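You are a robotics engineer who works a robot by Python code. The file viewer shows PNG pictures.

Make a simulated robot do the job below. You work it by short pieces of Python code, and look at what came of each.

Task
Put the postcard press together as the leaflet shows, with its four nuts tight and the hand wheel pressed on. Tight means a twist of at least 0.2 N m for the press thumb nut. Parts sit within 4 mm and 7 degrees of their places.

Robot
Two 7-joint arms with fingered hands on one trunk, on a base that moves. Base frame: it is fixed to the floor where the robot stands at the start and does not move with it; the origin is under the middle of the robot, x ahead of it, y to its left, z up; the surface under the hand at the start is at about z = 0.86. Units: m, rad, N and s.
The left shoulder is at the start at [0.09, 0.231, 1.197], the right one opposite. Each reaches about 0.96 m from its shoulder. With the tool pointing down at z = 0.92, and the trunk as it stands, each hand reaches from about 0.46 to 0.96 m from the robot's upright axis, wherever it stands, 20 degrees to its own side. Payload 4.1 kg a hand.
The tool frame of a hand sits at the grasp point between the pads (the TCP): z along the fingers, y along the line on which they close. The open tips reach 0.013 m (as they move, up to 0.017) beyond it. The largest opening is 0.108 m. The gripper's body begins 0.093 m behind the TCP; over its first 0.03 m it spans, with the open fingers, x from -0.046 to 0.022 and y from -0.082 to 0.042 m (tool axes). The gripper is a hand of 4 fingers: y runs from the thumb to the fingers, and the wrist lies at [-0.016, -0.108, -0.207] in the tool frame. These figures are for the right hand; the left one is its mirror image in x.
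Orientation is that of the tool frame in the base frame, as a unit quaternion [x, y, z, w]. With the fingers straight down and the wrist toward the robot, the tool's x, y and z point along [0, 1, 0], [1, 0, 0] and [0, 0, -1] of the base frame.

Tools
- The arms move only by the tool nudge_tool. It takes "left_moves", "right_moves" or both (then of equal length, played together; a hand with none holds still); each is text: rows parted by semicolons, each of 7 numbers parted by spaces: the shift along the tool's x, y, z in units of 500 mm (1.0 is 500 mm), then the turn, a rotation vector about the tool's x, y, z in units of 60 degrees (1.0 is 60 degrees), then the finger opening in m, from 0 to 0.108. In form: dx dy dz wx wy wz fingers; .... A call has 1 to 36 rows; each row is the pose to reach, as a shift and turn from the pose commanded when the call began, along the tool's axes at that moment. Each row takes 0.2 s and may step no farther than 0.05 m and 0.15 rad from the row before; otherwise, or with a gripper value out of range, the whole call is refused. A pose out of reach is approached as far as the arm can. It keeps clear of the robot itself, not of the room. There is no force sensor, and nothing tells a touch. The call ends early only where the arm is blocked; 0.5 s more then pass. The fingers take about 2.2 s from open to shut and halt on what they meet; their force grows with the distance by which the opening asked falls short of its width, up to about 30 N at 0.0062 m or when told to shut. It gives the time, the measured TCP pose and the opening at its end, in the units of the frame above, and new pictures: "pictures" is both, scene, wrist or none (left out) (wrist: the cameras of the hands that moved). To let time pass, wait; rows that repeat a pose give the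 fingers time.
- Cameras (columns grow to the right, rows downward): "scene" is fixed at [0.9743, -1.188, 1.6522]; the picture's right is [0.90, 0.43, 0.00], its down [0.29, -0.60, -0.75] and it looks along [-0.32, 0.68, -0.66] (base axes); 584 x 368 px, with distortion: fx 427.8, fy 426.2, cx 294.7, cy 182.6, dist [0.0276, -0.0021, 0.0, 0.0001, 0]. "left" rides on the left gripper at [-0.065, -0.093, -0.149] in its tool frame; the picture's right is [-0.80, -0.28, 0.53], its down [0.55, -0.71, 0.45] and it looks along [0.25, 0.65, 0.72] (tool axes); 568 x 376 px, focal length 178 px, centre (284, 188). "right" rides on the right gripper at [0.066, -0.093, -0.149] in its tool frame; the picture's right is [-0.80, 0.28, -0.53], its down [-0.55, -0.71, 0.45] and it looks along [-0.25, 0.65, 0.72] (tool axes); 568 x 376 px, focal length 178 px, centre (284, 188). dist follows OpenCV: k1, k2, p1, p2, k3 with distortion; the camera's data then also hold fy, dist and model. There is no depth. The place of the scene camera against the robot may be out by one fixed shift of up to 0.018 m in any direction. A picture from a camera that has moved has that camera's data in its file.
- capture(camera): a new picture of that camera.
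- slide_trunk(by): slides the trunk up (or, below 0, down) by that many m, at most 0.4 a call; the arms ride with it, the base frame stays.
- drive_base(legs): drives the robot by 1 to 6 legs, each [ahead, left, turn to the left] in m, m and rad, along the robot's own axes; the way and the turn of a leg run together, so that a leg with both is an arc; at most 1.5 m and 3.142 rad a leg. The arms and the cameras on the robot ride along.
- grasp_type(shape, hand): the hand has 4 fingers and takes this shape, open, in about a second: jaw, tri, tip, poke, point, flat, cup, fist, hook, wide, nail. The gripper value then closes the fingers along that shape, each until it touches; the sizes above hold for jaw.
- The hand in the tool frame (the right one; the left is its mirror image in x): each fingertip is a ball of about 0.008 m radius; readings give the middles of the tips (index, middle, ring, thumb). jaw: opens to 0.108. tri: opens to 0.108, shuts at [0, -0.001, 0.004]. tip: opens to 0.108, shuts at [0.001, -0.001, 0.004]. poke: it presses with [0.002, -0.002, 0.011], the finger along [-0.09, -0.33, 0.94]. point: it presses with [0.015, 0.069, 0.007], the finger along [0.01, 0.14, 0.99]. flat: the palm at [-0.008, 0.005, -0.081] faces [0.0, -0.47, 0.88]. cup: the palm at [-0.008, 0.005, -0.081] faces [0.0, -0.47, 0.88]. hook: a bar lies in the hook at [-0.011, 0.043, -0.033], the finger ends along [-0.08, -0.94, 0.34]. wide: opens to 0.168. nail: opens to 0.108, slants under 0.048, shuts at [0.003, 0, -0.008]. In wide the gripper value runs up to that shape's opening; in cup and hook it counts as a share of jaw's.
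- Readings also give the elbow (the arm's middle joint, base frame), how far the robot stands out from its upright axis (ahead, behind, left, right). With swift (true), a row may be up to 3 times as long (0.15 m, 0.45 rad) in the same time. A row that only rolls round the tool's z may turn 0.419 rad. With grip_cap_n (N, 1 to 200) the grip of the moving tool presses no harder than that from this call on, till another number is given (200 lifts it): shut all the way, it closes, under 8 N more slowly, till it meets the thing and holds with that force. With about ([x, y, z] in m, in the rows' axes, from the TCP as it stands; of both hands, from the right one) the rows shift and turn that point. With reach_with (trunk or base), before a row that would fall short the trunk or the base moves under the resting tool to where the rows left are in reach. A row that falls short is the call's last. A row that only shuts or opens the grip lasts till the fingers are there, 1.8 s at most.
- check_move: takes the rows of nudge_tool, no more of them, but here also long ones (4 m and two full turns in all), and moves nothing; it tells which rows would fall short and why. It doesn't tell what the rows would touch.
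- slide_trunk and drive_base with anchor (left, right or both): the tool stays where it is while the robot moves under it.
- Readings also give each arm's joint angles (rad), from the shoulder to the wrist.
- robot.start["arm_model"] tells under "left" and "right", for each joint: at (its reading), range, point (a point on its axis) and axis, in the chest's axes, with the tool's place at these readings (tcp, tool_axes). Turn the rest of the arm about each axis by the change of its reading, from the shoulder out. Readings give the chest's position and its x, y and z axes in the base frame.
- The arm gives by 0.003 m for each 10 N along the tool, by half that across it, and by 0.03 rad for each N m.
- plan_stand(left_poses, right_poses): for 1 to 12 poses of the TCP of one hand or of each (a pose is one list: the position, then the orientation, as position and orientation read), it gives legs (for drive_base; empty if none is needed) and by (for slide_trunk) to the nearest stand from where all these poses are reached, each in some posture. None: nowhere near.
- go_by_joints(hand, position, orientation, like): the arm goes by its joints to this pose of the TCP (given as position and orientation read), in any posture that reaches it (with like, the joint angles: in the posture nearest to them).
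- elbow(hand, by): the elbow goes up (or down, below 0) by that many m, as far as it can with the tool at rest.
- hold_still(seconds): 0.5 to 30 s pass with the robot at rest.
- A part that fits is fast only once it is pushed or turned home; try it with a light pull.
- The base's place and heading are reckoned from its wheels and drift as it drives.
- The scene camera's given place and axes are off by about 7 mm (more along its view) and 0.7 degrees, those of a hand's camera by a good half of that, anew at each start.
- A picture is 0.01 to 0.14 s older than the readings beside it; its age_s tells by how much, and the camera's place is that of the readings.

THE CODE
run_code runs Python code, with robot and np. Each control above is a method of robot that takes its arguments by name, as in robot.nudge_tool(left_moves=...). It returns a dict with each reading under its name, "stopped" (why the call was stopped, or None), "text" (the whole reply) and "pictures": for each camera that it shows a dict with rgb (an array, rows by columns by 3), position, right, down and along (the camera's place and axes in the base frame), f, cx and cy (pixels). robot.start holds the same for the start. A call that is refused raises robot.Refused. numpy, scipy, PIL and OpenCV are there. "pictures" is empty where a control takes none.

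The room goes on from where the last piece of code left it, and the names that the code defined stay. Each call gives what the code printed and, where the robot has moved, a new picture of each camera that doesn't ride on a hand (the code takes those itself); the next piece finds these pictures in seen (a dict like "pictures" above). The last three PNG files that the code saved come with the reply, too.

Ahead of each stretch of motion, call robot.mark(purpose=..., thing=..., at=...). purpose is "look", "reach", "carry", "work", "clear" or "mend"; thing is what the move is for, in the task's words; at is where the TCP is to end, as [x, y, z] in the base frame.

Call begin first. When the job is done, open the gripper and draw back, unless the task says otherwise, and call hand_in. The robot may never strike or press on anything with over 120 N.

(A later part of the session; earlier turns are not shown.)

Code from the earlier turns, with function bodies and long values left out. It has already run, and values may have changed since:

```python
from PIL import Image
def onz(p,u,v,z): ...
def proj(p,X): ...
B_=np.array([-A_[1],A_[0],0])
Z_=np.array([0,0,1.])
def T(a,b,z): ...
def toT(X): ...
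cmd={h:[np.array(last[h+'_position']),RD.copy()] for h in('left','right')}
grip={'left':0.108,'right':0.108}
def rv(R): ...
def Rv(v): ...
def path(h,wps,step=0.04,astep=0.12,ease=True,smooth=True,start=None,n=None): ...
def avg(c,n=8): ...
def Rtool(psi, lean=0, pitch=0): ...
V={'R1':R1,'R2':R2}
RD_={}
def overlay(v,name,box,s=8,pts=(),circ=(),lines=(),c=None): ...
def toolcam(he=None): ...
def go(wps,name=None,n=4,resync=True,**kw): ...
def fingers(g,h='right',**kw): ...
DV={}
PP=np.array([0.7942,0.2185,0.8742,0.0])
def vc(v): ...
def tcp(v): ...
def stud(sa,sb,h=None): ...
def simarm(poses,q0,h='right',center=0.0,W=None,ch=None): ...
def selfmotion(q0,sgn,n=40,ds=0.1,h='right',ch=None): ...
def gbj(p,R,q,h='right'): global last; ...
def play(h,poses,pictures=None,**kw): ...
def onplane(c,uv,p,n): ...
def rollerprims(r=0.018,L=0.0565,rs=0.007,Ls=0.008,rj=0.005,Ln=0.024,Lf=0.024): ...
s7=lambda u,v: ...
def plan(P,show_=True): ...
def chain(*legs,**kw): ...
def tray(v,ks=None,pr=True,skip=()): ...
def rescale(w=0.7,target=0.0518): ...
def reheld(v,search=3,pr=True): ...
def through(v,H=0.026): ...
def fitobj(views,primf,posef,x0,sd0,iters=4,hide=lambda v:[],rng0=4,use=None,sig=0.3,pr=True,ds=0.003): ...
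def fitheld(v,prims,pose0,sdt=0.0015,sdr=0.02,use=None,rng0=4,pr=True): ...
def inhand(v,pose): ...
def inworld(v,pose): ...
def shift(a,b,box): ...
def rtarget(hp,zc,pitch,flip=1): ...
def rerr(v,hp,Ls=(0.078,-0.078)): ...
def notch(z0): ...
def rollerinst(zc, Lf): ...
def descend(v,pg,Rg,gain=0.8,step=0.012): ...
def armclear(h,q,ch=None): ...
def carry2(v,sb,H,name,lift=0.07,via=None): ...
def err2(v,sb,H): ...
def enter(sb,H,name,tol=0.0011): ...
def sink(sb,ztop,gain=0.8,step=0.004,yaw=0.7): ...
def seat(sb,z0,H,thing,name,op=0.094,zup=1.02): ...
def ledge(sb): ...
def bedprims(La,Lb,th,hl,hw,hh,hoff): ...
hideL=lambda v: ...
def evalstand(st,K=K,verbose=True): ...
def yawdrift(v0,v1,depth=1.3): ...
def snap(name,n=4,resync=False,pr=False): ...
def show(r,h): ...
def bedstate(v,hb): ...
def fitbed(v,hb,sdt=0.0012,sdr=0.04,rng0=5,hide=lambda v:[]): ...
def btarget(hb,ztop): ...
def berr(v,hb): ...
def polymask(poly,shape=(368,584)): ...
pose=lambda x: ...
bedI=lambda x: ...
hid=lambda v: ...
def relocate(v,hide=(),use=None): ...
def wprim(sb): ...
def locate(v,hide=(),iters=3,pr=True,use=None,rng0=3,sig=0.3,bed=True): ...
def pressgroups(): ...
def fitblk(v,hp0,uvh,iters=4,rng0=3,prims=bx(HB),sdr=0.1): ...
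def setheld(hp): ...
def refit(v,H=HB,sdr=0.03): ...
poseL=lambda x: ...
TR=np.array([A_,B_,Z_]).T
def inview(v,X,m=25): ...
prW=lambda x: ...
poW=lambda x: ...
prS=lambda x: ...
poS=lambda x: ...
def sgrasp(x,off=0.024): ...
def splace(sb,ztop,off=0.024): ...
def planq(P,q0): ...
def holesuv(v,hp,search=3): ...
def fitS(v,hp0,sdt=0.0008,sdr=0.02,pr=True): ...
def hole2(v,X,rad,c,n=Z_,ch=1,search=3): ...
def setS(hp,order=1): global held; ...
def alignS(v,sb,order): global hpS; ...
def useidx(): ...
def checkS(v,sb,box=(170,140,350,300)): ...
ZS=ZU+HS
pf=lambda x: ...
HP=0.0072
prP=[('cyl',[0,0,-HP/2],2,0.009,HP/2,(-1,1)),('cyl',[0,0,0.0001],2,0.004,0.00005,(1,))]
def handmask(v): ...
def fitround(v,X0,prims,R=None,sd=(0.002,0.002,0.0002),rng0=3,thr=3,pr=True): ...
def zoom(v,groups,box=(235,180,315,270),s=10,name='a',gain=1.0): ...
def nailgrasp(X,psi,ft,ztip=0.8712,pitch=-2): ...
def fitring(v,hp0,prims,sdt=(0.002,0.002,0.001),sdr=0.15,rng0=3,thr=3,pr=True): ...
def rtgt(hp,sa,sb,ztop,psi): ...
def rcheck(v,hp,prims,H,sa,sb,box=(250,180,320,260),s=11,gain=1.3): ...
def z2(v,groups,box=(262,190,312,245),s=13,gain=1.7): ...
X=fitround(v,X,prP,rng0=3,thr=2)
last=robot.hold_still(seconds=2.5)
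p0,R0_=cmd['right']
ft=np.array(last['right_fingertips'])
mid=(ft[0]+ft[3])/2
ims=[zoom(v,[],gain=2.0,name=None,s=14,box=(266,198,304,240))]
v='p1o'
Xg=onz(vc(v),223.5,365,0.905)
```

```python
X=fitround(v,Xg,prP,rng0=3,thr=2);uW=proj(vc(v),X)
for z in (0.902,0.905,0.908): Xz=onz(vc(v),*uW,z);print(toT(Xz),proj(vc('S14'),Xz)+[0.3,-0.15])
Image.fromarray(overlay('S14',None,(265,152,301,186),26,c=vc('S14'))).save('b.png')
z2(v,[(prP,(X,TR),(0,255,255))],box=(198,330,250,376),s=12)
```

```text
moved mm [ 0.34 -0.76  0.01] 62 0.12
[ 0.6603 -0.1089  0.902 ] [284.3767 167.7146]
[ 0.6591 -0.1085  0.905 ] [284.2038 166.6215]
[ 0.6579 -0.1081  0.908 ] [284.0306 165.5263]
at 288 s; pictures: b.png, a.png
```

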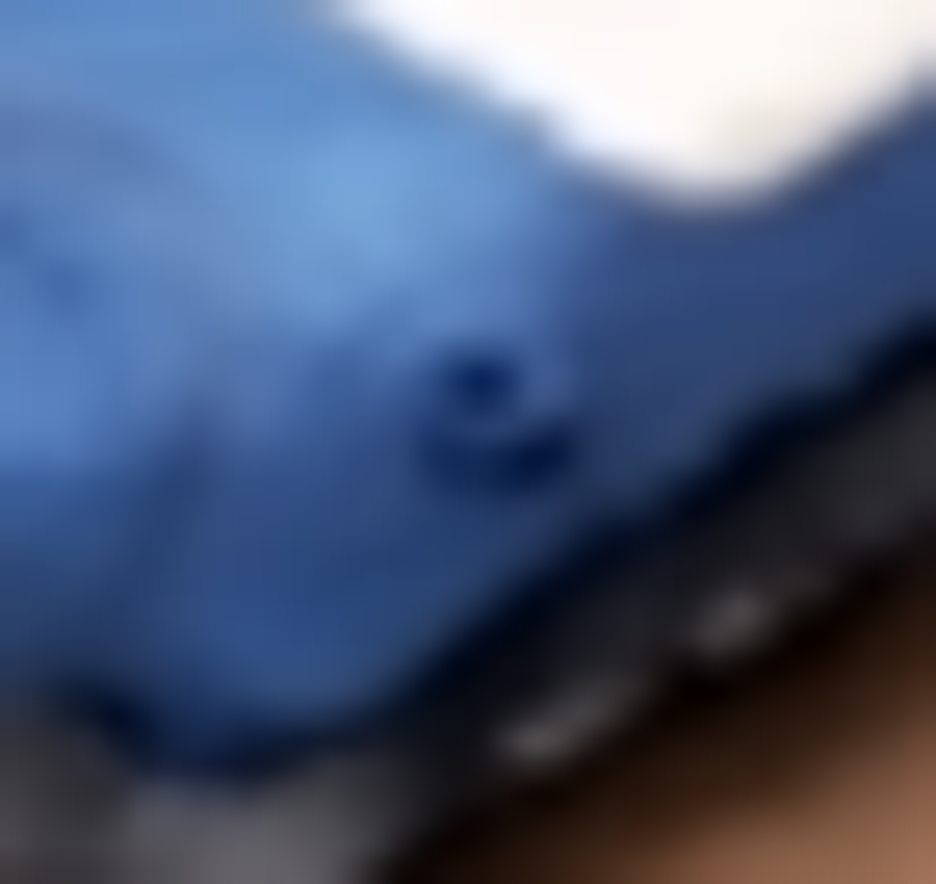

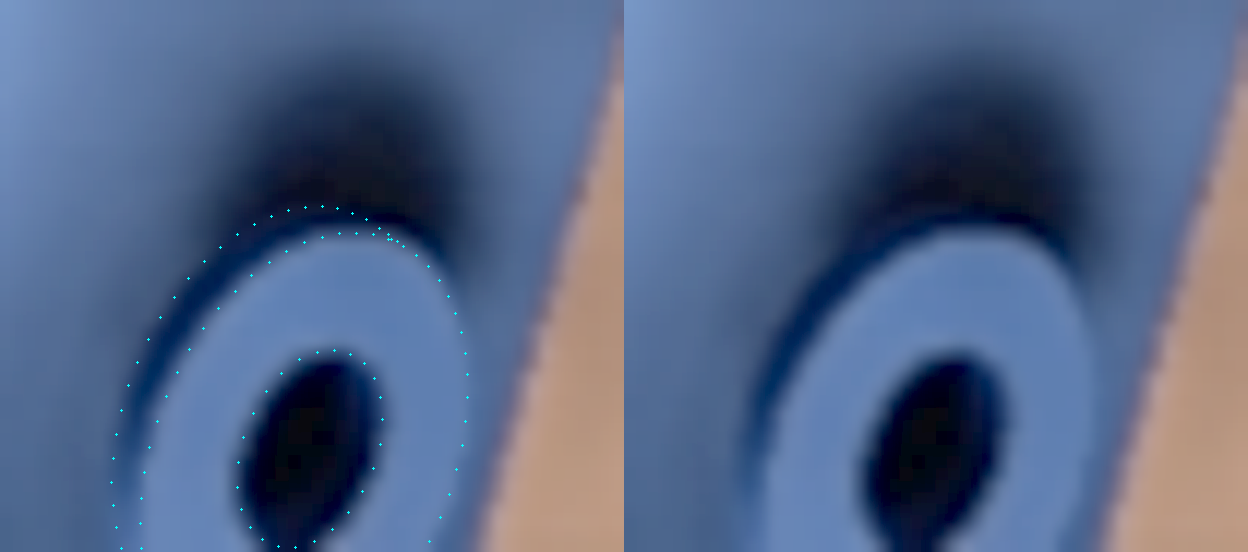

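```python
X1=T(0.6587,-0.1084,0.906);GP=np.array([-0.001,0.002,0.004])
Rg=Rtool(100,0,-1);pg=X1-0.001*Z_-Rg@GP
robot.mark(purpose='mend',thing='blue spacer',at=pg.tolist())
p0=cmd['right'][0]
go([(p0+0.03*Z_-0.03*B_,),(pg+0.04*Z_,Rg)])
last=robot.grasp_type(shape='tri',hand='right');grip['right']=0.108
play('right',[(pg+z*Z_,Rg,0.028) for z in np.linspace(0.038,0.016,8)]);snap('p1p');v='p1p';print(last['right_fingertips'])
DV[v]=T(0.002,-0.001,-0.0005);locate(v,use=useidx());p,R=tcp(v)
X=fitround(v,X1,prP,rng0=3,thr=2);print('in tool',R.T@(X-p)*1000);z2(v,[(prP,(X,TR),(0,255,255))],box=(250,195,305,250),s=12)
```

```text
right t 289.8 T [ 0.6578 -0.111   0.9492] w 0.0 elbow [ 0.45 -0.45  1.08] q [-0.28  1.2   0.44  2.17  1.78 -1.37 -0.7 ]  
right t 292.8 T [ 0.6551 -0.1137  0.9267] w 0.0271 elbow [ 0.44 -0.45  1.07] q [-0.29  1.17  0.4   2.17  1.74 -1.35 -0.72]  
[[0.0093, 0.0205, 0.0037], [-0.0105, 0.0204, 0.0035], [-0.0265, -0.0085, -0.0613], [-0.0008, -0.0214, 0.0034]]
p1p shift [ 0.2  -0.17 -0.33] sd [0.84 0.94 0.52] n 144 57 med 0.31 0.4
 moved mm [-0.17  1.16  0.01] 52 0.12
in tool [-2.2949  1.9645 17.3806]
at 293 s; pictures: scene, a.png
```

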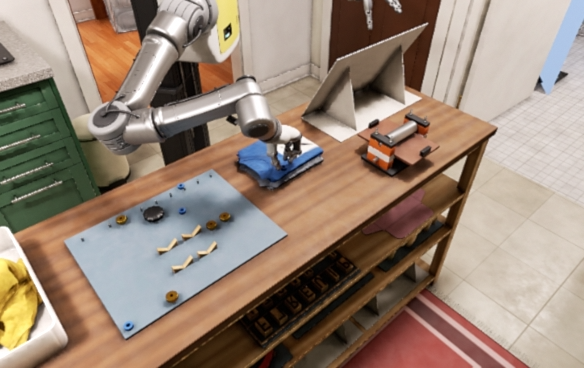

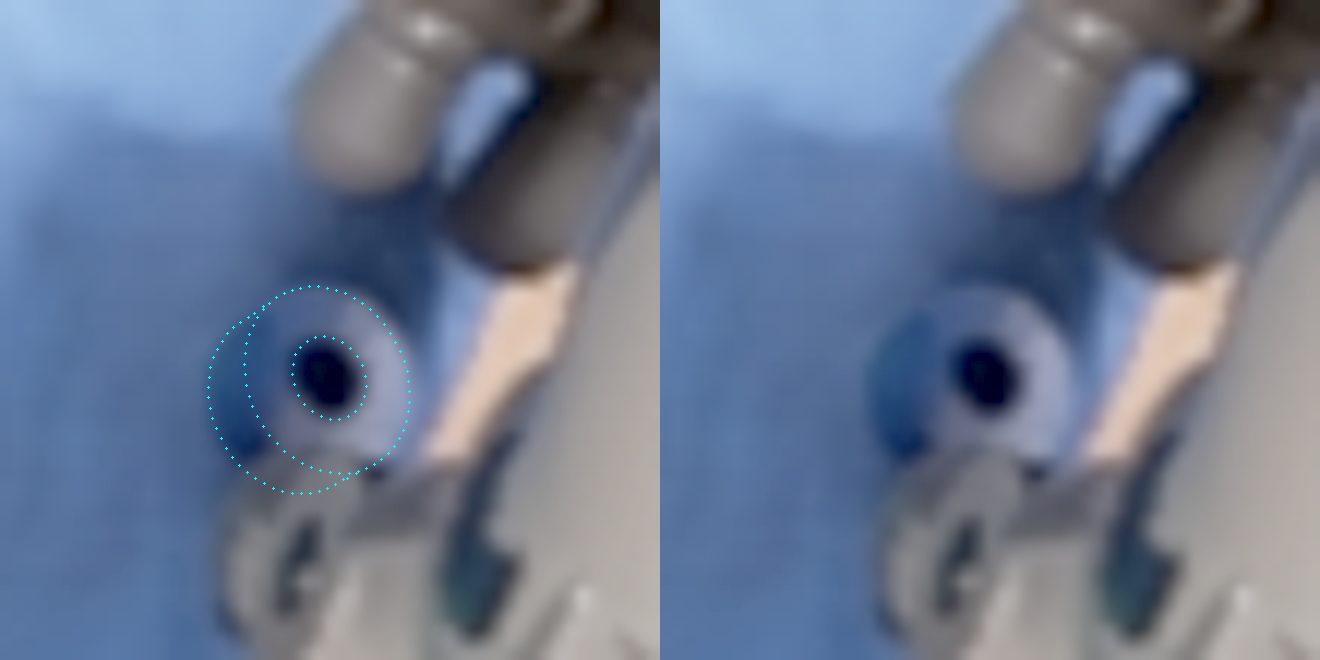

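```python
X1=X;pg=X1-Rg@np.array([-0.001,0.002,0.0025])
descend('p1p',pg,Rg,gain=0.9,step=0.008);snap('p1q');print(last['right_fingertips'])
fingers(0.0,grip_cap_n=4);snap('p1r')
ft=np.array(last['right_fingertips'])
hp=fitring('p1r',(np.array([-0.001,0.002,0.005]),np.diag([1.,-1,-1])),prP,thr=2,rng0=3,sdr=0.1)
b_=(258,192,306,244)
Image.fromarray(np.hstack([zoom('p1q',[],gain=1.7,name=None,s=11,box=b_),zoom('p1r',[],gain=1.7,name=None,s=11,box=b_),zoom('p1r',[(prP,inworld('p1r',hp),(0,255,255))],gain=1.7,name=None,s=11,box=b_)])).save('a.png')
```

```text
right t 294.0 T [ 0.6568 -0.1125  0.9133] w 0.0286 elbow [ 0.44 -0.45  1.07] q [-0.28  1.16  0.36  2.15  1.72 -1.34 -0.74]  
[[0.0093, 0.0214, 0.0041], [-0.0101, 0.0215, 0.0029], [-0.027, -0.0086, -0.0604], [-0.0006, -0.0221, 0.0033]]
right t 295.5 T [ 0.657  -0.1129  0.913 ] w 0.0067 elbow [ 0.44 -0.45  1.07] q [-0.28  1.16  0.36  2.15  1.72 -1.34 -0.74]  
[[0.0108, 0.0074, 0.0037], [-0.009, 0.0096, 0.0027], [-0.0269, -0.0077, -0.062], [0.0, -0.016, 0.0039]]
numpy/_core/fromnumeric.py:3860: RuntimeWarning: Mean of empty slice.
  return _methods._mean(a, axis=axis, dtype=dtype,
numpy/_core/_methods.py:144: RuntimeWarning: invalid value encountered in scalar divide
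  ret = ret.dtype.type(ret / rcount)
 in hand mm [-1.  2.  5.] up [ 0.  0. -1.] sd [  2.   2.   1. 100. 100.] 0 nan
at 296 s; pictures: scene, a.png
```

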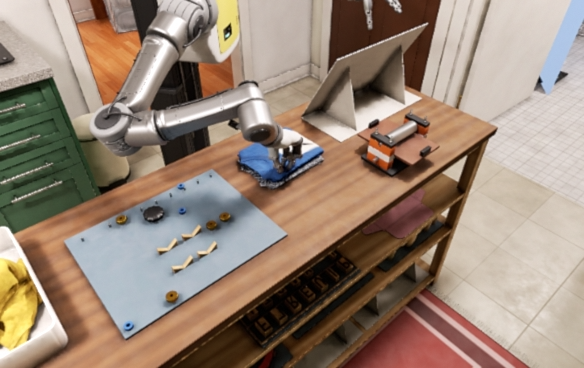

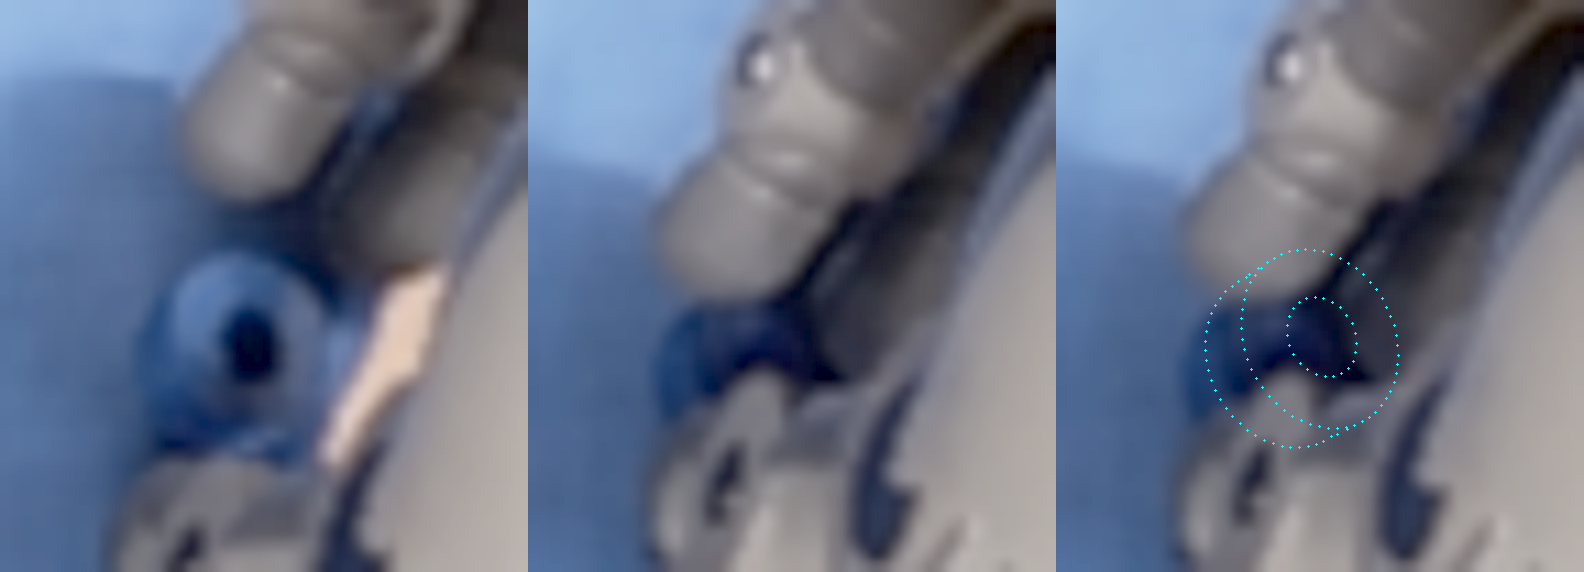

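```python
tc=toolcam()
for nm,u in (('open',hole2('p1q',X1,0.004,vc('p1q'),ch=2)),('shut',np.array([278.8,223.2]))):
    print(nm,u,[(z,(onz(tc,*u,z)*1000).round(1)[:2].tolist()) for z in (0.002,0.005,0.008,0.011)])
p0,R0_=cmd['right']
play('right',[(p0+z*Z_,R0_,0.0) for z in (0.006,0.013,0.019)]);print(last['right_fingertips']);snap('p1s')
last=robot.hold_still(seconds=3);print(last['right_fingertips'],last['right_width']);snap('p1t')
Image.fromarray(np.hstack([zoom(v,[],gain=1.9,name=None,s=11,box=b_) for v in ('p1r','p1s','p1t')])).save('a.png')
```

```text
open [280.4295 224.0809] [(0.002, [0.8, -2.6]), (0.005, [-0.4, -0.8]), (0.008, [-1.7, 1.0]), (0.011, [-2.9, 2.7])]
shut [278.8 223.2] [(0.002, [2.9, -2.7]), (0.005, [1.7, -0.9]), (0.008, [0.5, 0.8]), (0.011, [-0.7, 2.6])]
right t 296.6 T [ 0.656  -0.1121  0.9309] w 0.0 elbow [ 0.44 -0.45  1.07] q [-0.29  1.18  0.4   2.17  1.75 -1.35 -0.72]  
[[0.0094, 0.0044, 0.0045], [-0.0088, 0.0054, 0.0044], [-0.0271, -0.0081, -0.0612], [0.0004, -0.0095, 0.0029]]
[[0.0094, 0.0038, 0.0038], [-0.0096, 0.003, 0.0027], [-0.0266, -0.0055, -0.0676], [0.0005, -0.007, 0.0022]] 0.0
at 300 s; pictures: scene, a.png
```

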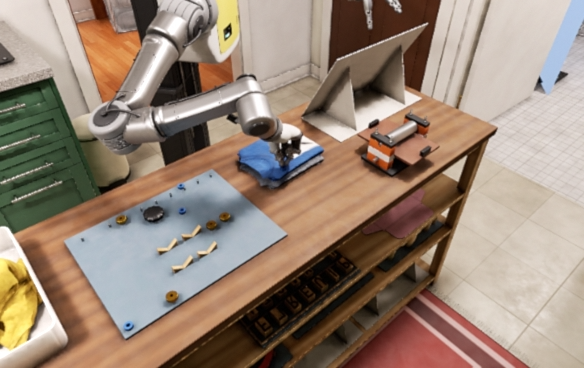

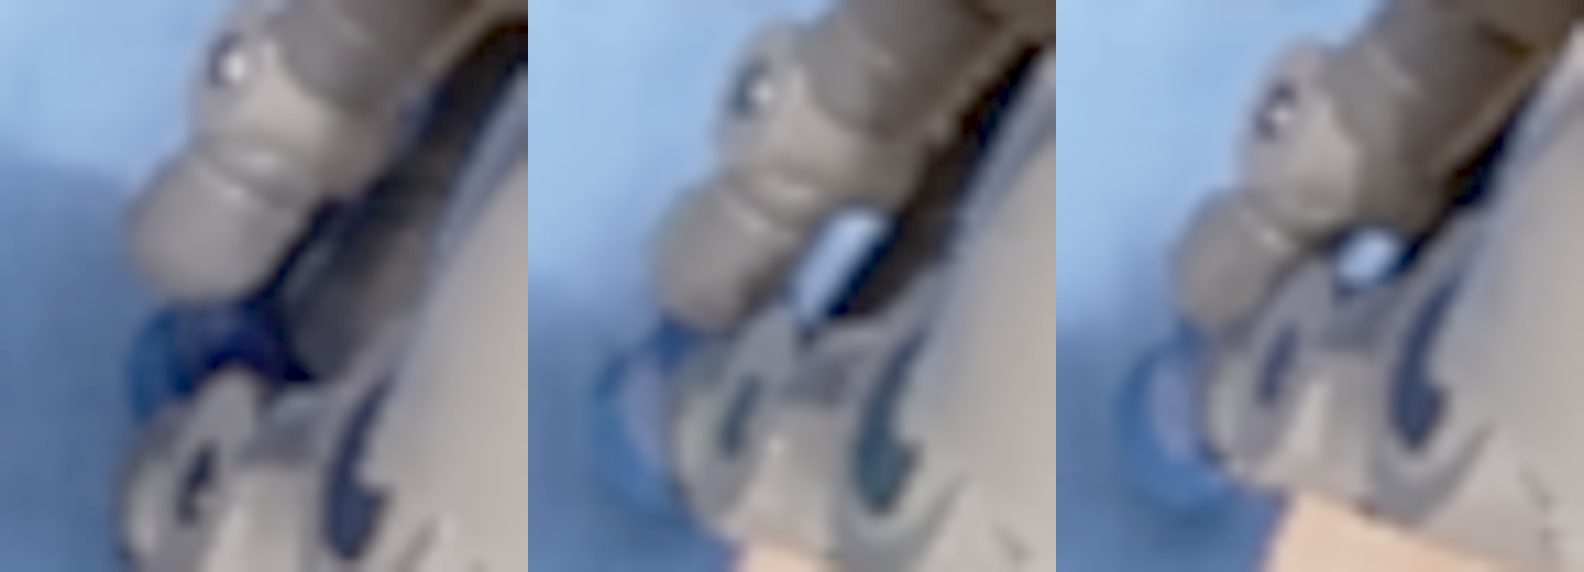

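```python
ims=[]
for v in ('p1k','p1l','p1d','p1o'):
    p,R=tcp(v);f_=np.array(RD_[v][0]['right_fingertips'])
    im=overlay(v,None,(266,192,306,246),10,c=vc(v),circ=[(p+R@f_[i],0.0064) for i in (0,3)],lines=[[p+R@f_[0],p+R@f_[3]]])
    ims.append((255*(im/255.)**(1/1.8)).astype(np.uint8))
Image.fromarray(np.hstack(ims)).save('a.png')
ims=[]
for v in ('p1q','p1r','p1t','g11b'):
    p,R=tcp(v);f_=np.array(RD_[v][0]['right_fingertips'])
    im=overlay(v,None,(262,192,302,246),10,c=vc(v),circ=[(p+R@f_[i],0.0064) for i in (0,1,3)])
    ims.append((255*(im/255.)**(1/1.8)).astype(np.uint8))
Image.fromarray(np.hstack(ims)).save('b.png')
```

```text
at 300 s; pictures: a.png, b.png
```

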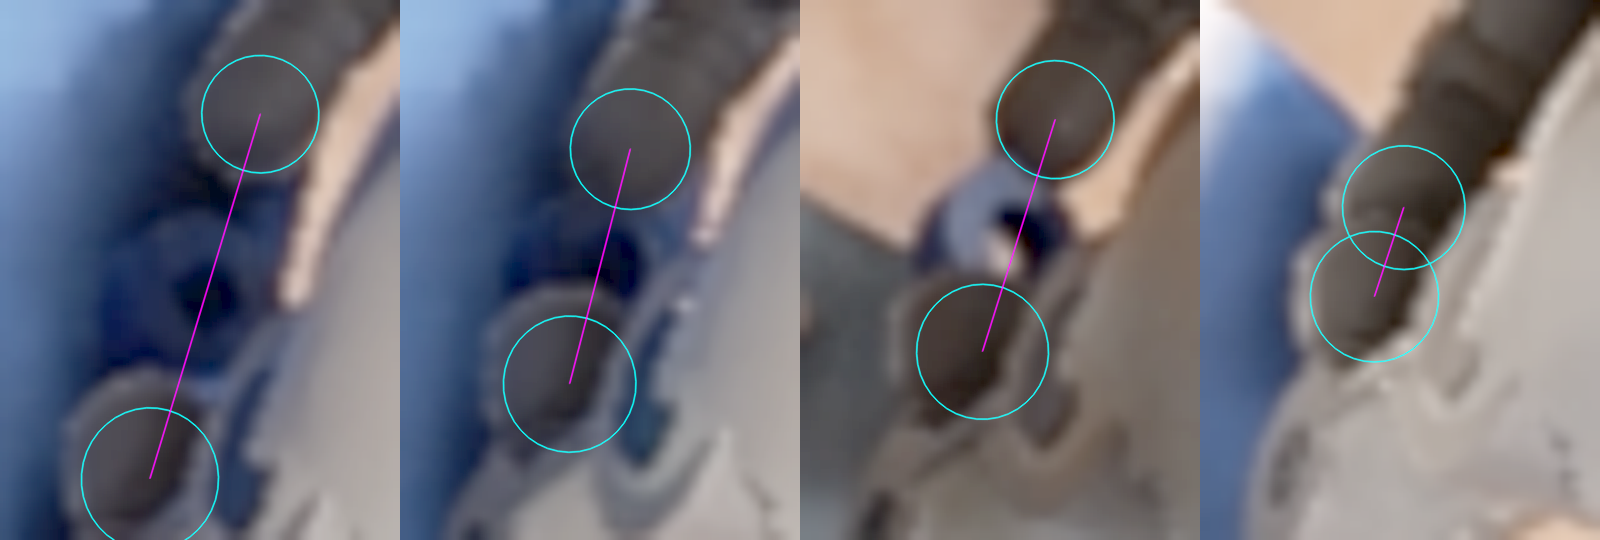

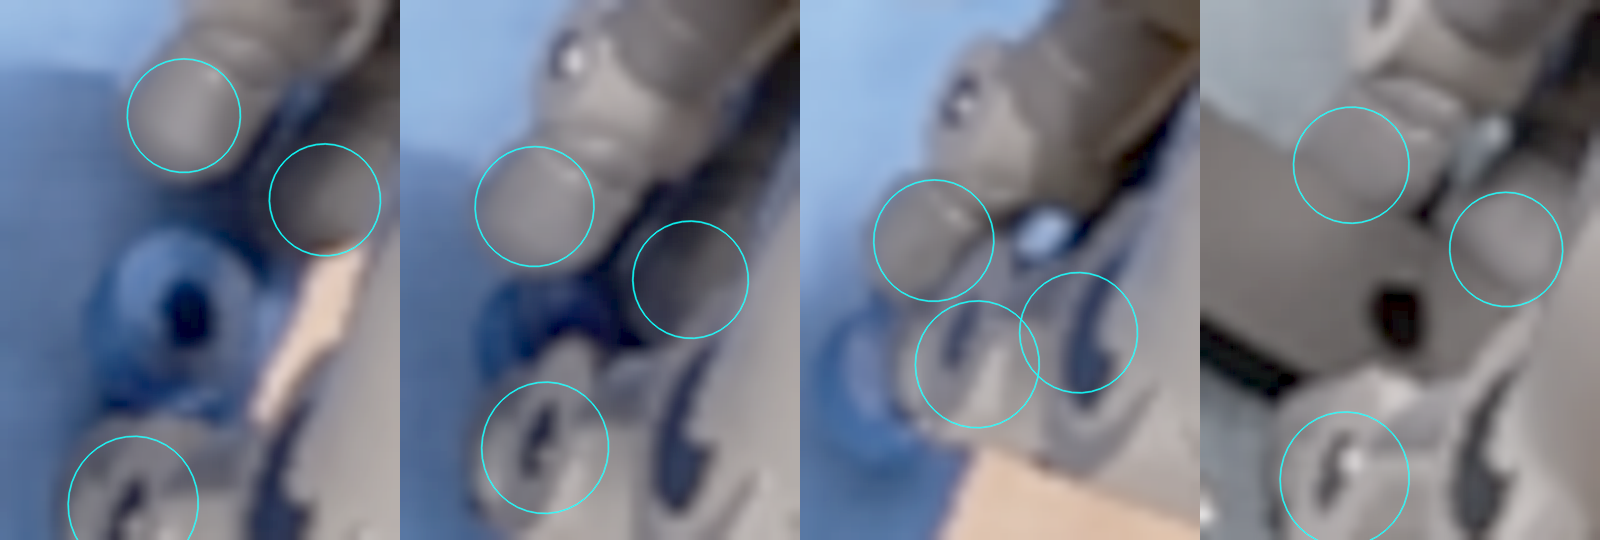

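```python
last=robot.grasp_type(shape='nail',hand='right');grip['right']=0.108
p0,R0_=cmd['right'];Rg=Rtool(95,0,0);GN=np.array([0.0023,0.0005,-0.0068])
pg=X1-Rg@GN
play('right',[(p0+(pg+0.016*Z_-p0)*f,R0_@Rv(f*rv(R0_.T@Rg)),0.028) for f in np.linspace(0,1,9)[1:]]);snap('p1u');v='p1u';print(last['right_fingertips'])
DV[v]=T(0.0012,-0.0008,-0.0005);locate(v,use=useidx());p,R=tcp(v)
X=fitround(v,X1,prP,rng0=4,thr=2);print('in tool',R.T@(X-p)*1000);z2(v,[(prP,(X,TR),(0,255,255))],box=(250,195,305,250),s=12)
```

```text
right t 305.1 T [ 0.6585 -0.1124  0.9194] w 0.0275 elbow [ 0.44 -0.45  1.07] q [-0.3   1.16  0.37  2.18  1.67 -1.3  -0.63]  
[[0.0021, 0.0206, -0.0088], [-0.01, -0.0047, -0.0523], [-0.0268, -0.0089, -0.0601], [0.0007, -0.0222, -0.0095]]
p1u shift [ 1.79 -0.67 -0.09] sd [0.81 0.86 0.49] n 200 63 med 0.31 0.35
 moved mm [ 1.01 -2.38 -0.01] 88 0.15
in tool [ 2.7136 -1.9312 10.2942]
at 305 s; pictures: scene, a.png
```

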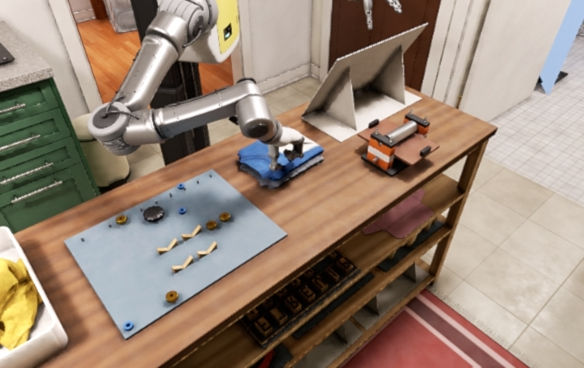

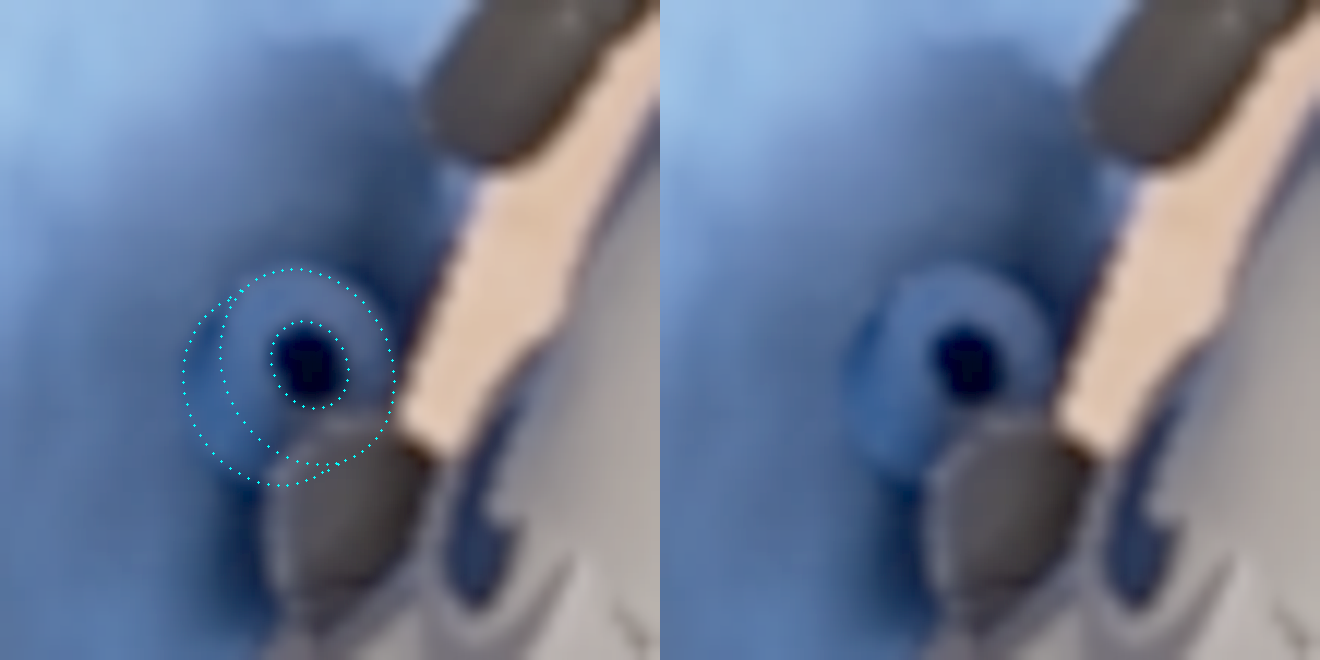

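```python
X1=X;pg=X1-0.002*Z_-Rg@GN
descend('p1u',pg,Rg,gain=0.9,step=0.007);snap('p1v');v='p1v';p,R=tcp(v);print(last['right_fingertips'])
def ontips(v,z=-0.0065):
    p,R=tcp(v);X=fitround(v,p+R@np.array([0.002,0,z]),prP,R=R@np.diag([1.,-1,-1]),sd=(0.003,0.003,0.0001),rng0=3,thr=2,pr=False);h=R.T@(X-p);print(' spacer in tool mm',(h*1000).round(2))
    f_=np.array(RD_[v][0]['right_fingertips'])
    a=zoom(v,[(prP,(X,R@np.diag([1.,-1,-1])),(0,255,255))],gain=1.8,name=None,s=12,box=(262,192,306,246))
    b=overlay(v,None,(262,192,306,246),12,c=vc(v),lines=[[p+R@f_[0],p+R@f_[3]]]);b=(255*(b/255.)**(1/1.8)).astype(np.uint8)
    Image.fromarray(np.hstack([a,b])).save('a.png');return h
h=ontips(v)
```

```text
right t 306.6 T [ 0.6595 -0.1129  0.8988] w 0.0286 elbow [ 0.43 -0.45  1.06] q [-0.3   1.14  0.34  2.17  1.64 -1.29 -0.66]  
[[0.0015, 0.0226, -0.0082], [-0.0101, -0.0041, -0.0508], [-0.0268, -0.0089, -0.0601], [0.0007, -0.0222, -0.0095]]
 spacer in tool mm [ 2.66 -0.65 -6.5 ]
at 307 s; pictures: scene, a.png
```

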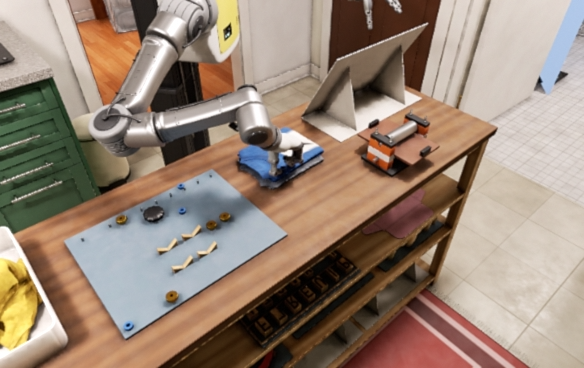

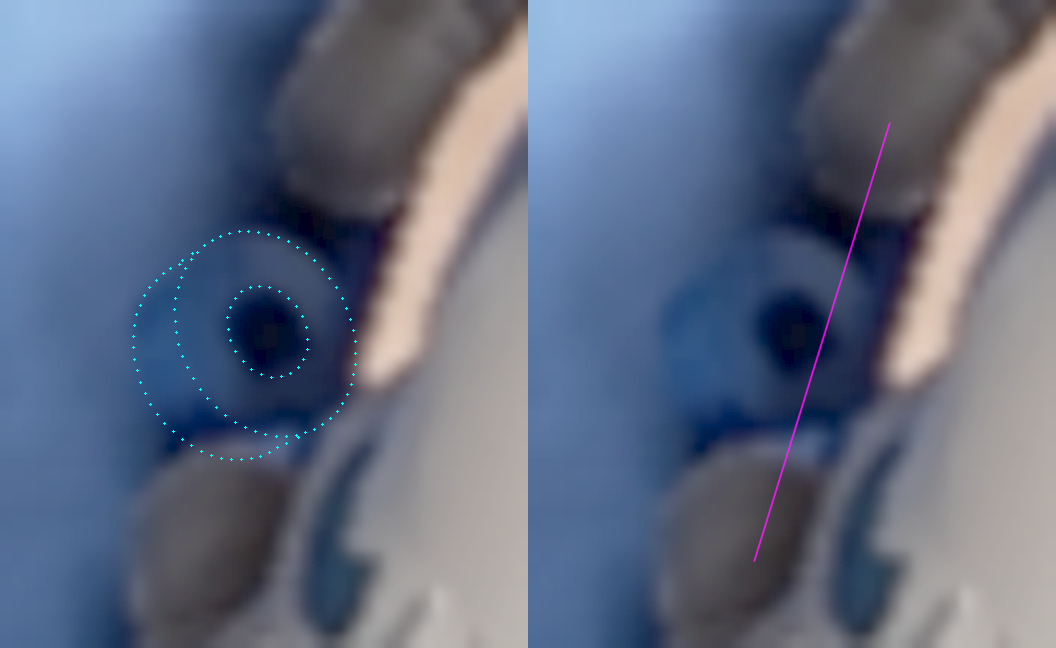

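```python
fingers(0.0,grip_cap_n=2);snap('p1w');ims=['p1w']
ft=np.array(last['right_fingertips'])
if ft[0,1]-ft[3,1]<0.033:
    p0,R0_=cmd['right']
    play('right',[(p0+z*Z_,R0_,0.0) for z in (0.006,0.012,0.017)],grip_cap_n=1.5);print(last['right_fingertips']);snap('p1x')
    last=robot.hold_still(seconds=4);print(last['right_fingertips'],last['right_width']);snap('p1y');ims+=['p1x','p1y']
Image.fromarray(np.hstack([zoom(v,[],gain=2.0,name=None,s=12,box=(264,196,304,242)) for v in ims])).save('a.png')
```

```text
right t 307.9 T [ 0.6594 -0.1129  0.8983] w 0.0162 elbow [ 0.43 -0.45  1.06] q [-0.3   1.14  0.34  2.17  1.64 -1.29 -0.66]  
[[0.0022, 0.0153, -0.008], [-0.0087, -0.0041, -0.0544], [-0.027, -0.0083, -0.0618], [0.0021, -0.0154, -0.0091]]
right t 309.0 T [ 0.6592 -0.1126  0.9164] w 0.0143 elbow [ 0.43 -0.45  1.07] q [-0.3   1.16  0.38  2.18  1.67 -1.3  -0.64]  
[[0.002, 0.0145, -0.0062], [-0.0088, -0.004, -0.0555], [-0.0268, -0.0066, -0.0635], [0.0021, -0.0154, -0.0091]]
[[0.002, 0.0145, -0.0062], [-0.0092, -0.0038, -0.054], [-0.0268, -0.0066, -0.0635], [0.0021, -0.0154, -0.0091]] 0.0149
at 313 s; pictures: scene, a.png
```

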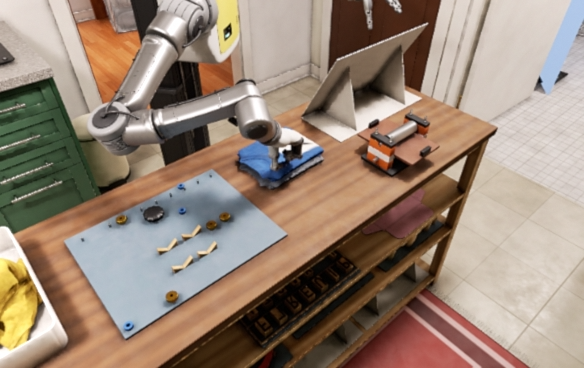

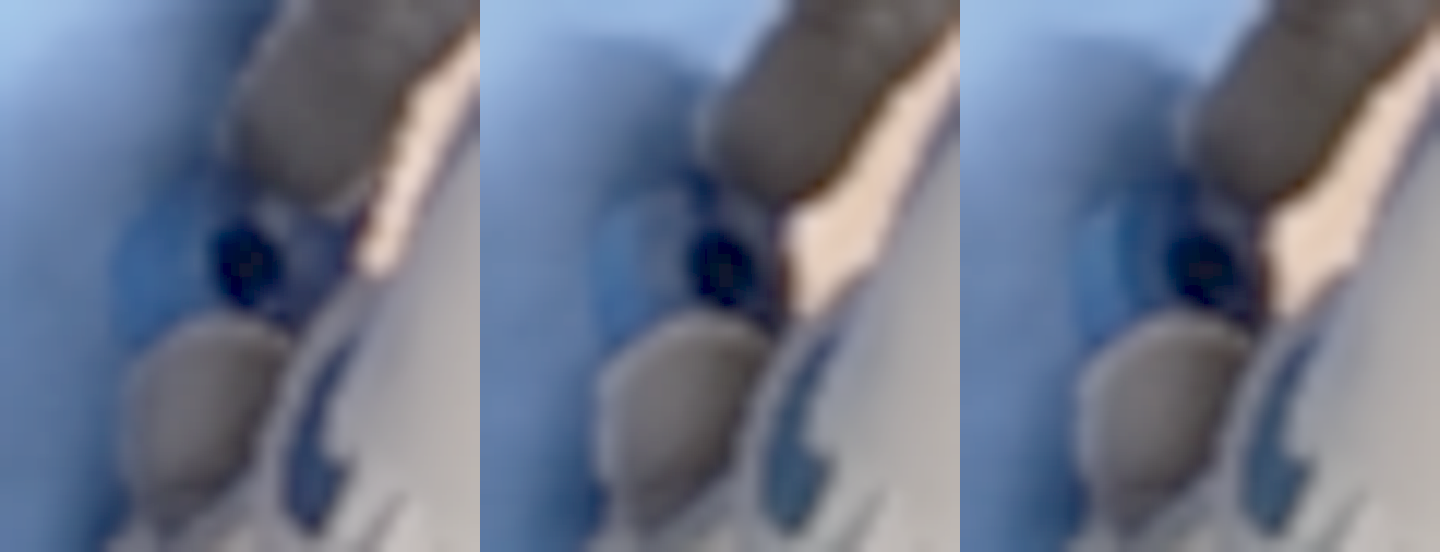

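```python
D3=np.diag([1.,-1,-1])
hpP=fitring('p1y',(np.array([0.0025,0.0005,-0.0062]),D3),prP,sdt=(0.002,0.001,0.0005),sdr=0.15,thr=2,rng0=2)
hpP1=hpP
Rt=Rtool(90,0,0);cb=hpP[0]-HP*hpP[1][:,2];pt=stud(-1,-1)+0.007*Z_-Rt@cb
robot.mark(purpose='carry',thing='blue spacer',at=(pt-0.027*Z_).tolist())
p0=cmd['right'][0]
w=[(p0+0.02*Z_+0.03*B_,),(T(0.72,0.04,0.985),Rt),(pt+0.014*Z_-0.03*B_,Rt),(pt+0.006*Z_,Rt),(pt,Rt)]
P=path('right',w,step=0.032);Q=plan(P);play('right',P);snap('q1b');v='q1b';print(last['right_fingertips'])
DV[v]=T(0.001,-0.0025,-0.0005);locate(v,use=useidx())
hpP=fitring(v,hpP,prP,sdt=(0.001,0.001,0.0003),sdr=0.12,thr=2,rng0=2)
rcheck(v,hpP,prP,HP,-1,-1,box=(256,192,306,252),s=13,gain=1.5)
```

```text
in hand mm [ 3.16  0.59 -6.15] up [-0.09   0.02  -0.996] sd [ 0.3  0.5  0.5 73.1 52.2] 64 0.12
rows 12 err 0.0 end q [ 0.66  1.01 -0.32  1.79  1.43 -1.37 -0.28] min margin [0.91 1.34 2.24 0.33 1.2  0.62 2.39] j6 -1.38 -1.29 j2max 1.22 elbow end [ 0.61 -0.24  1.08] min elbow z 1.073 leaf 0.114
right t 315.7 T [0.7676 0.138  0.99  ] w 0.0149 elbow [ 0.61 -0.25  1.08] q [ 0.65  1.02 -0.3   1.83  1.43 -1.38 -0.26]  
[[0.002, 0.0145, -0.0062], [-0.0092, -0.0038, -0.054], [-0.0268, -0.0066, -0.0635], [0.0021, -0.0154, -0.0091]]
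q1b shift [ 0.92 -2.65 -0.1 ] sd [0.3  0.32 0.45] n 214 65 med 0.22 0.41
 in hand mm [ 3.04 -0.01 -6.1 ] up [-0.153  0.018 -0.988] sd [ 0.2  0.4  0.3 68.1 48.3] 56 0.16
 bottom-tip mm [-2.64 -2.99  6.27] up [0.155 0.014 0.988]
at 316 s; pictures: scene, a.png
```

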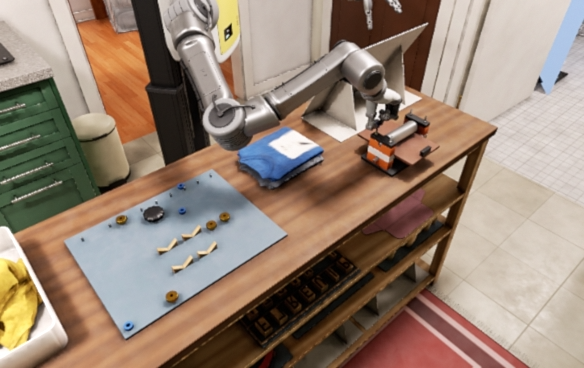

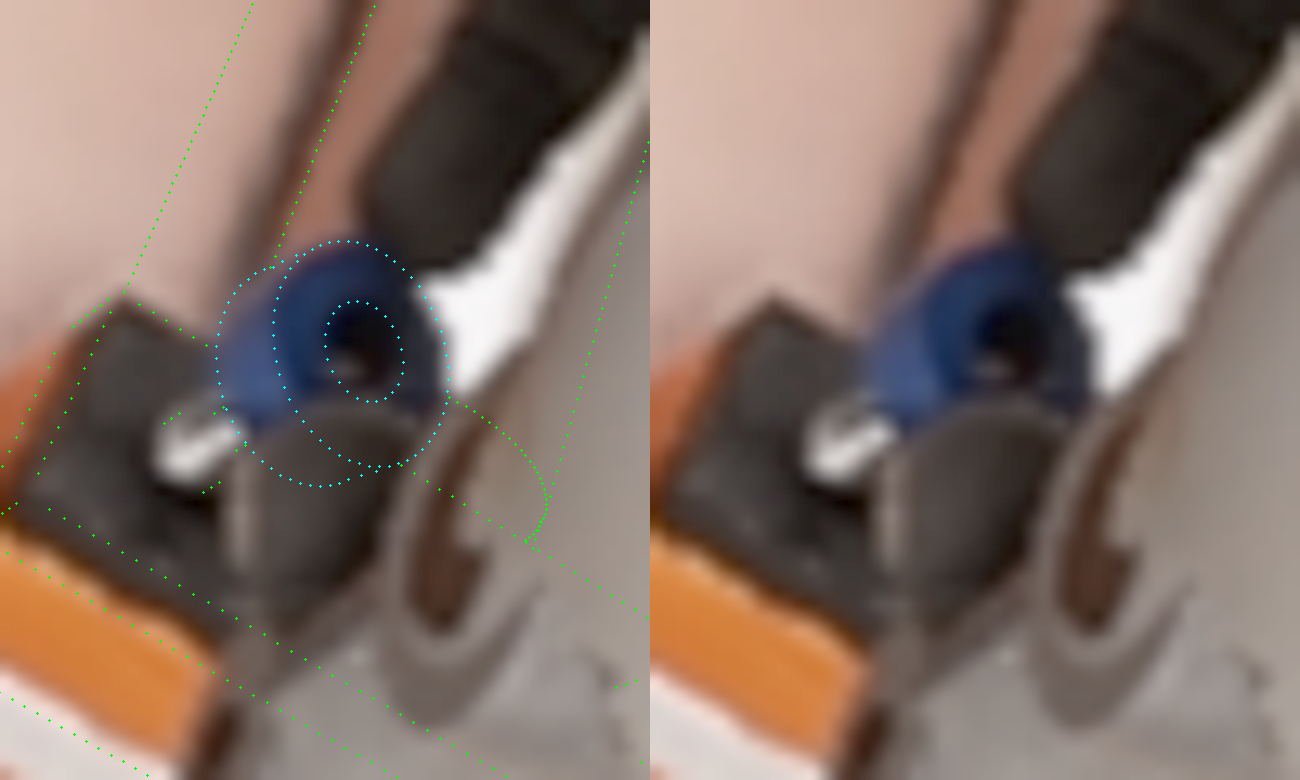

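```python
def rsink(hp,H,sa,sb,hb,gain=0.85,step=0.003,dR=None):
    """brings the part's lower opening to hb over the stud's tip"""
    p0,R0_=cmd['right'];R=R0_ if dR is None else dR@R0_
    cb=hp[0]-H*hp[1][:,2];cm=hp[0]-0.75*H*hp[1][:,2]
    xy0=(p0+R0_@cm)[:2];xy=xy0+gain*(stud(sa,sb)[:2]-xy0)-(R@cm)[:2];z=stud(sa,sb)[2]+hb-(R@cb)[2]
    n=max(2,int(np.ceil(abs(p0[2]-z)/step)))
    return play('right',[(np.r_[xy,zz],R,grip['right']) for zz in np.linspace(p0[2],z,n+1)[1:]])
hpP=(np.array([0.0031,0.0002,-0.0061]),Rv([0,0.12,0])@D3);print(hpP[1][:,2])
rsink(hpP,HP,-1,-1,0.002,gain=0.9,step=0.002);snap('q1c');v='q1c';DV[v]=DV['q1b'].copy();locate(v,use=useidx());print(last['right_fingertips'])
h=fitring(v,hpP,prP,sdt=(0.001,0.001,0.0003),sdr=0.05,thr=2,rng0=2)
rcheck(v,h,prP,HP,-1,-1,box=(256,192,306,252),s=13,gain=1.5)
```

```text
[-0.1197  0.     -0.9928]
right t 316.5 T [0.7676 0.139  0.9867] w 0.0149 elbow [ 0.61 -0.24  1.08] q [ 0.65  1.02 -0.31  1.82  1.42 -1.37 -0.26]  
q1c shift [ 1.46 -2.36 -0.12] sd [0.31 0.34 0.45] n 213 58 med 0.3 0.33
[[0.002, 0.0145, -0.0062], [-0.0092, -0.0038, -0.054], [-0.0268, -0.0066, -0.0635], [0.0021, -0.0154, -0.0091]]
 in hand mm [ 3.    0.01 -6.07] up [-0.145  0.011 -0.989] sd [ 0.2  0.4  0.3 41.5 34.3] 60 0.12
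 bottom-tip mm [-1.15 -0.56  3.26] up [0.146 0.007 0.989]
at 317 s; pictures: scene, a.png
```

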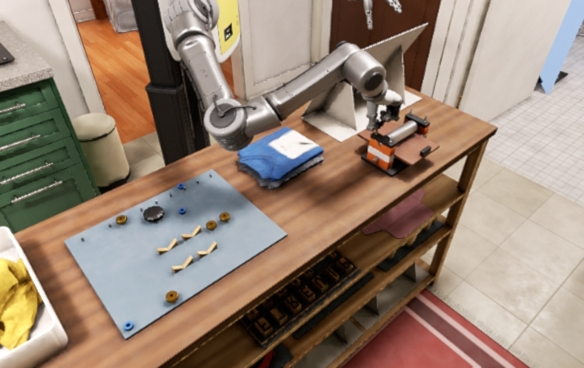

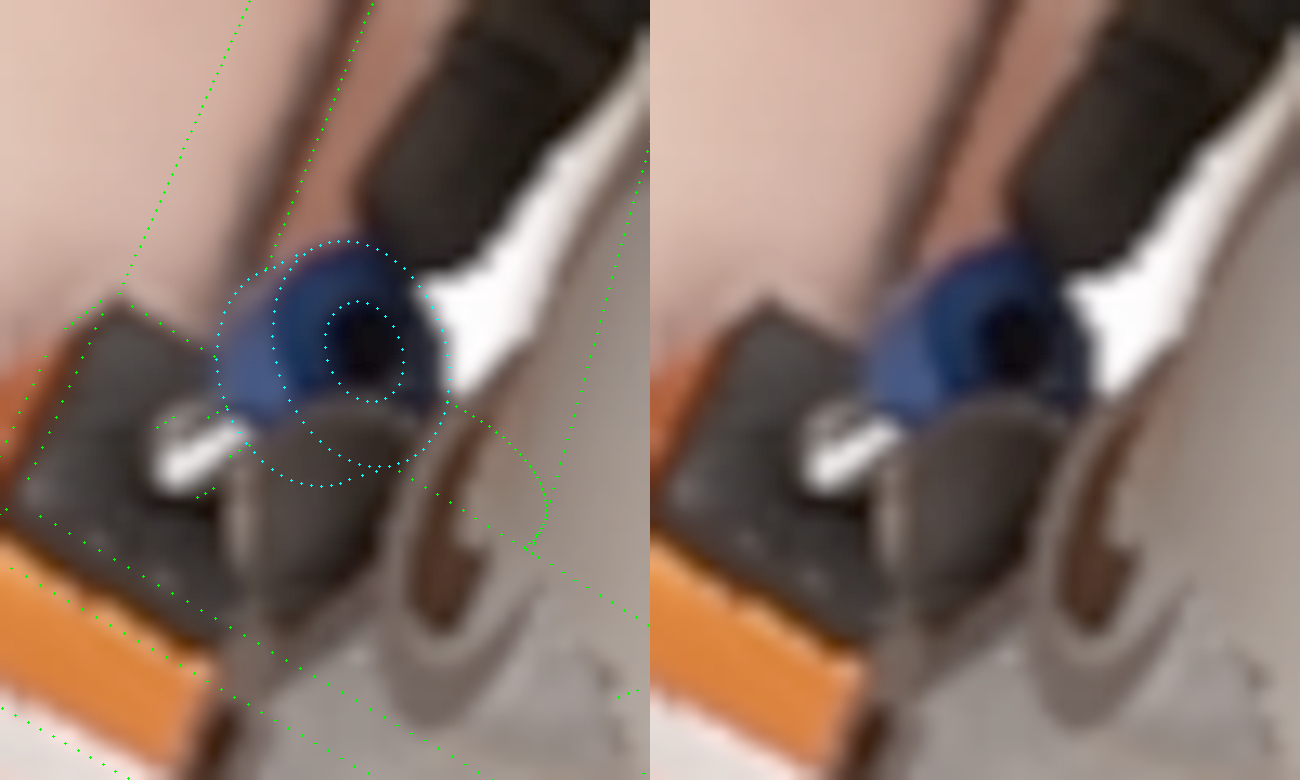

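```python
hpP=h
rsink(hpP,HP,-1,-1,-0.008,gain=1.0,step=0.0025);snap('q1d');v='q1d';DV[v]=DV['q1c'].copy();locate(v,use=useidx());print(last['right_fingertips'])
rcheck(v,hpP,prP,HP,-1,-1,box=(256,192,306,252),s=13,gain=1.5)
```

```text
right t 317.9 T [0.7708 0.1393 0.975 ] w 0.0152 elbow [ 0.6  -0.24  1.08] q [ 0.64  1.01 -0.31  1.81  1.41 -1.36 -0.28]  
q1d shift [ 1.64 -2.21  0.59] sd [0.28 0.3  0.41] n 210 70 med 0.26 0.37
[[0.002, 0.0145, -0.0062], [-0.0092, -0.0038, -0.054], [-0.0266, -0.0085, -0.0627], [0.0021, -0.0154, -0.0091]]
 bottom-tip mm [ 0.96  0.64 -8.71] up [0.148 0.008 0.989]
at 318 s; pictures: scene, a.png
```

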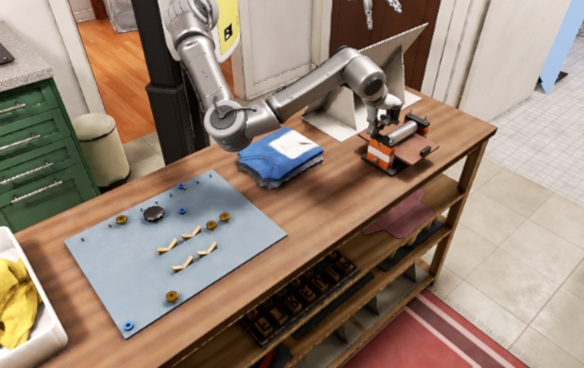

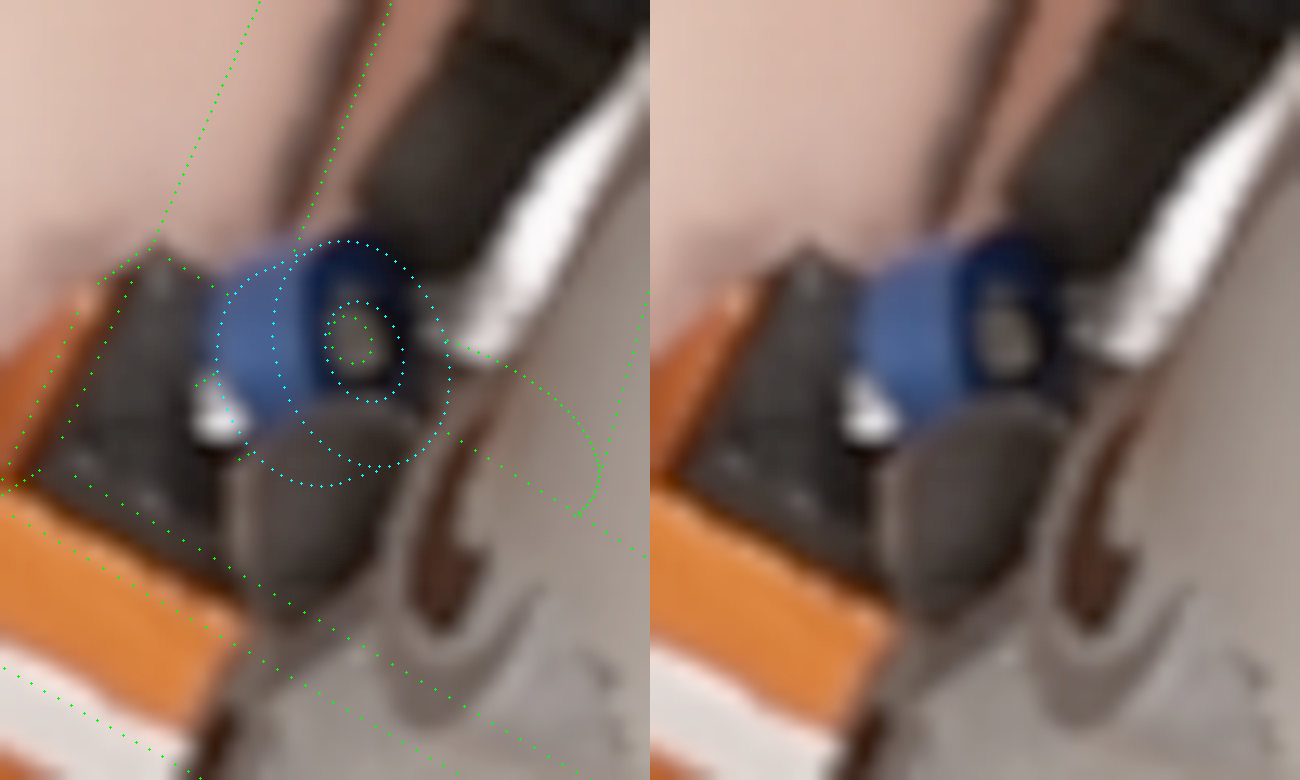

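```python
hpP=(np.array([0.003,0.0,-0.0061]),D3)
rsink(hpP,HP,-1,-1,-0.0145,gain=0.7,step=0.003);snap('q1e');v='q1e';DV[v]=DV['q1d'].copy();locate(v,use=useidx())
rcheck(v,hpP,prP,HP,-1,-1,box=(256,192,306,252),s=13,gain=1.5)
```

```text
right t 318.6 T [0.7685 0.1393 0.968 ] w 0.0152 elbow [ 0.6  -0.25  1.07] q [ 0.62  1.   -0.32  1.82  1.4  -1.35 -0.28]  
q1e shift [ 1.83 -2.4  -0.25] sd [0.29 0.31 0.41] n 189 72 med 0.24 0.39
 bottom-tip mm [  0.2   -0.08 -15.13] up [ 0.002 -0.004  1.   ]
at 319 s; pictures: scene, a.png
```

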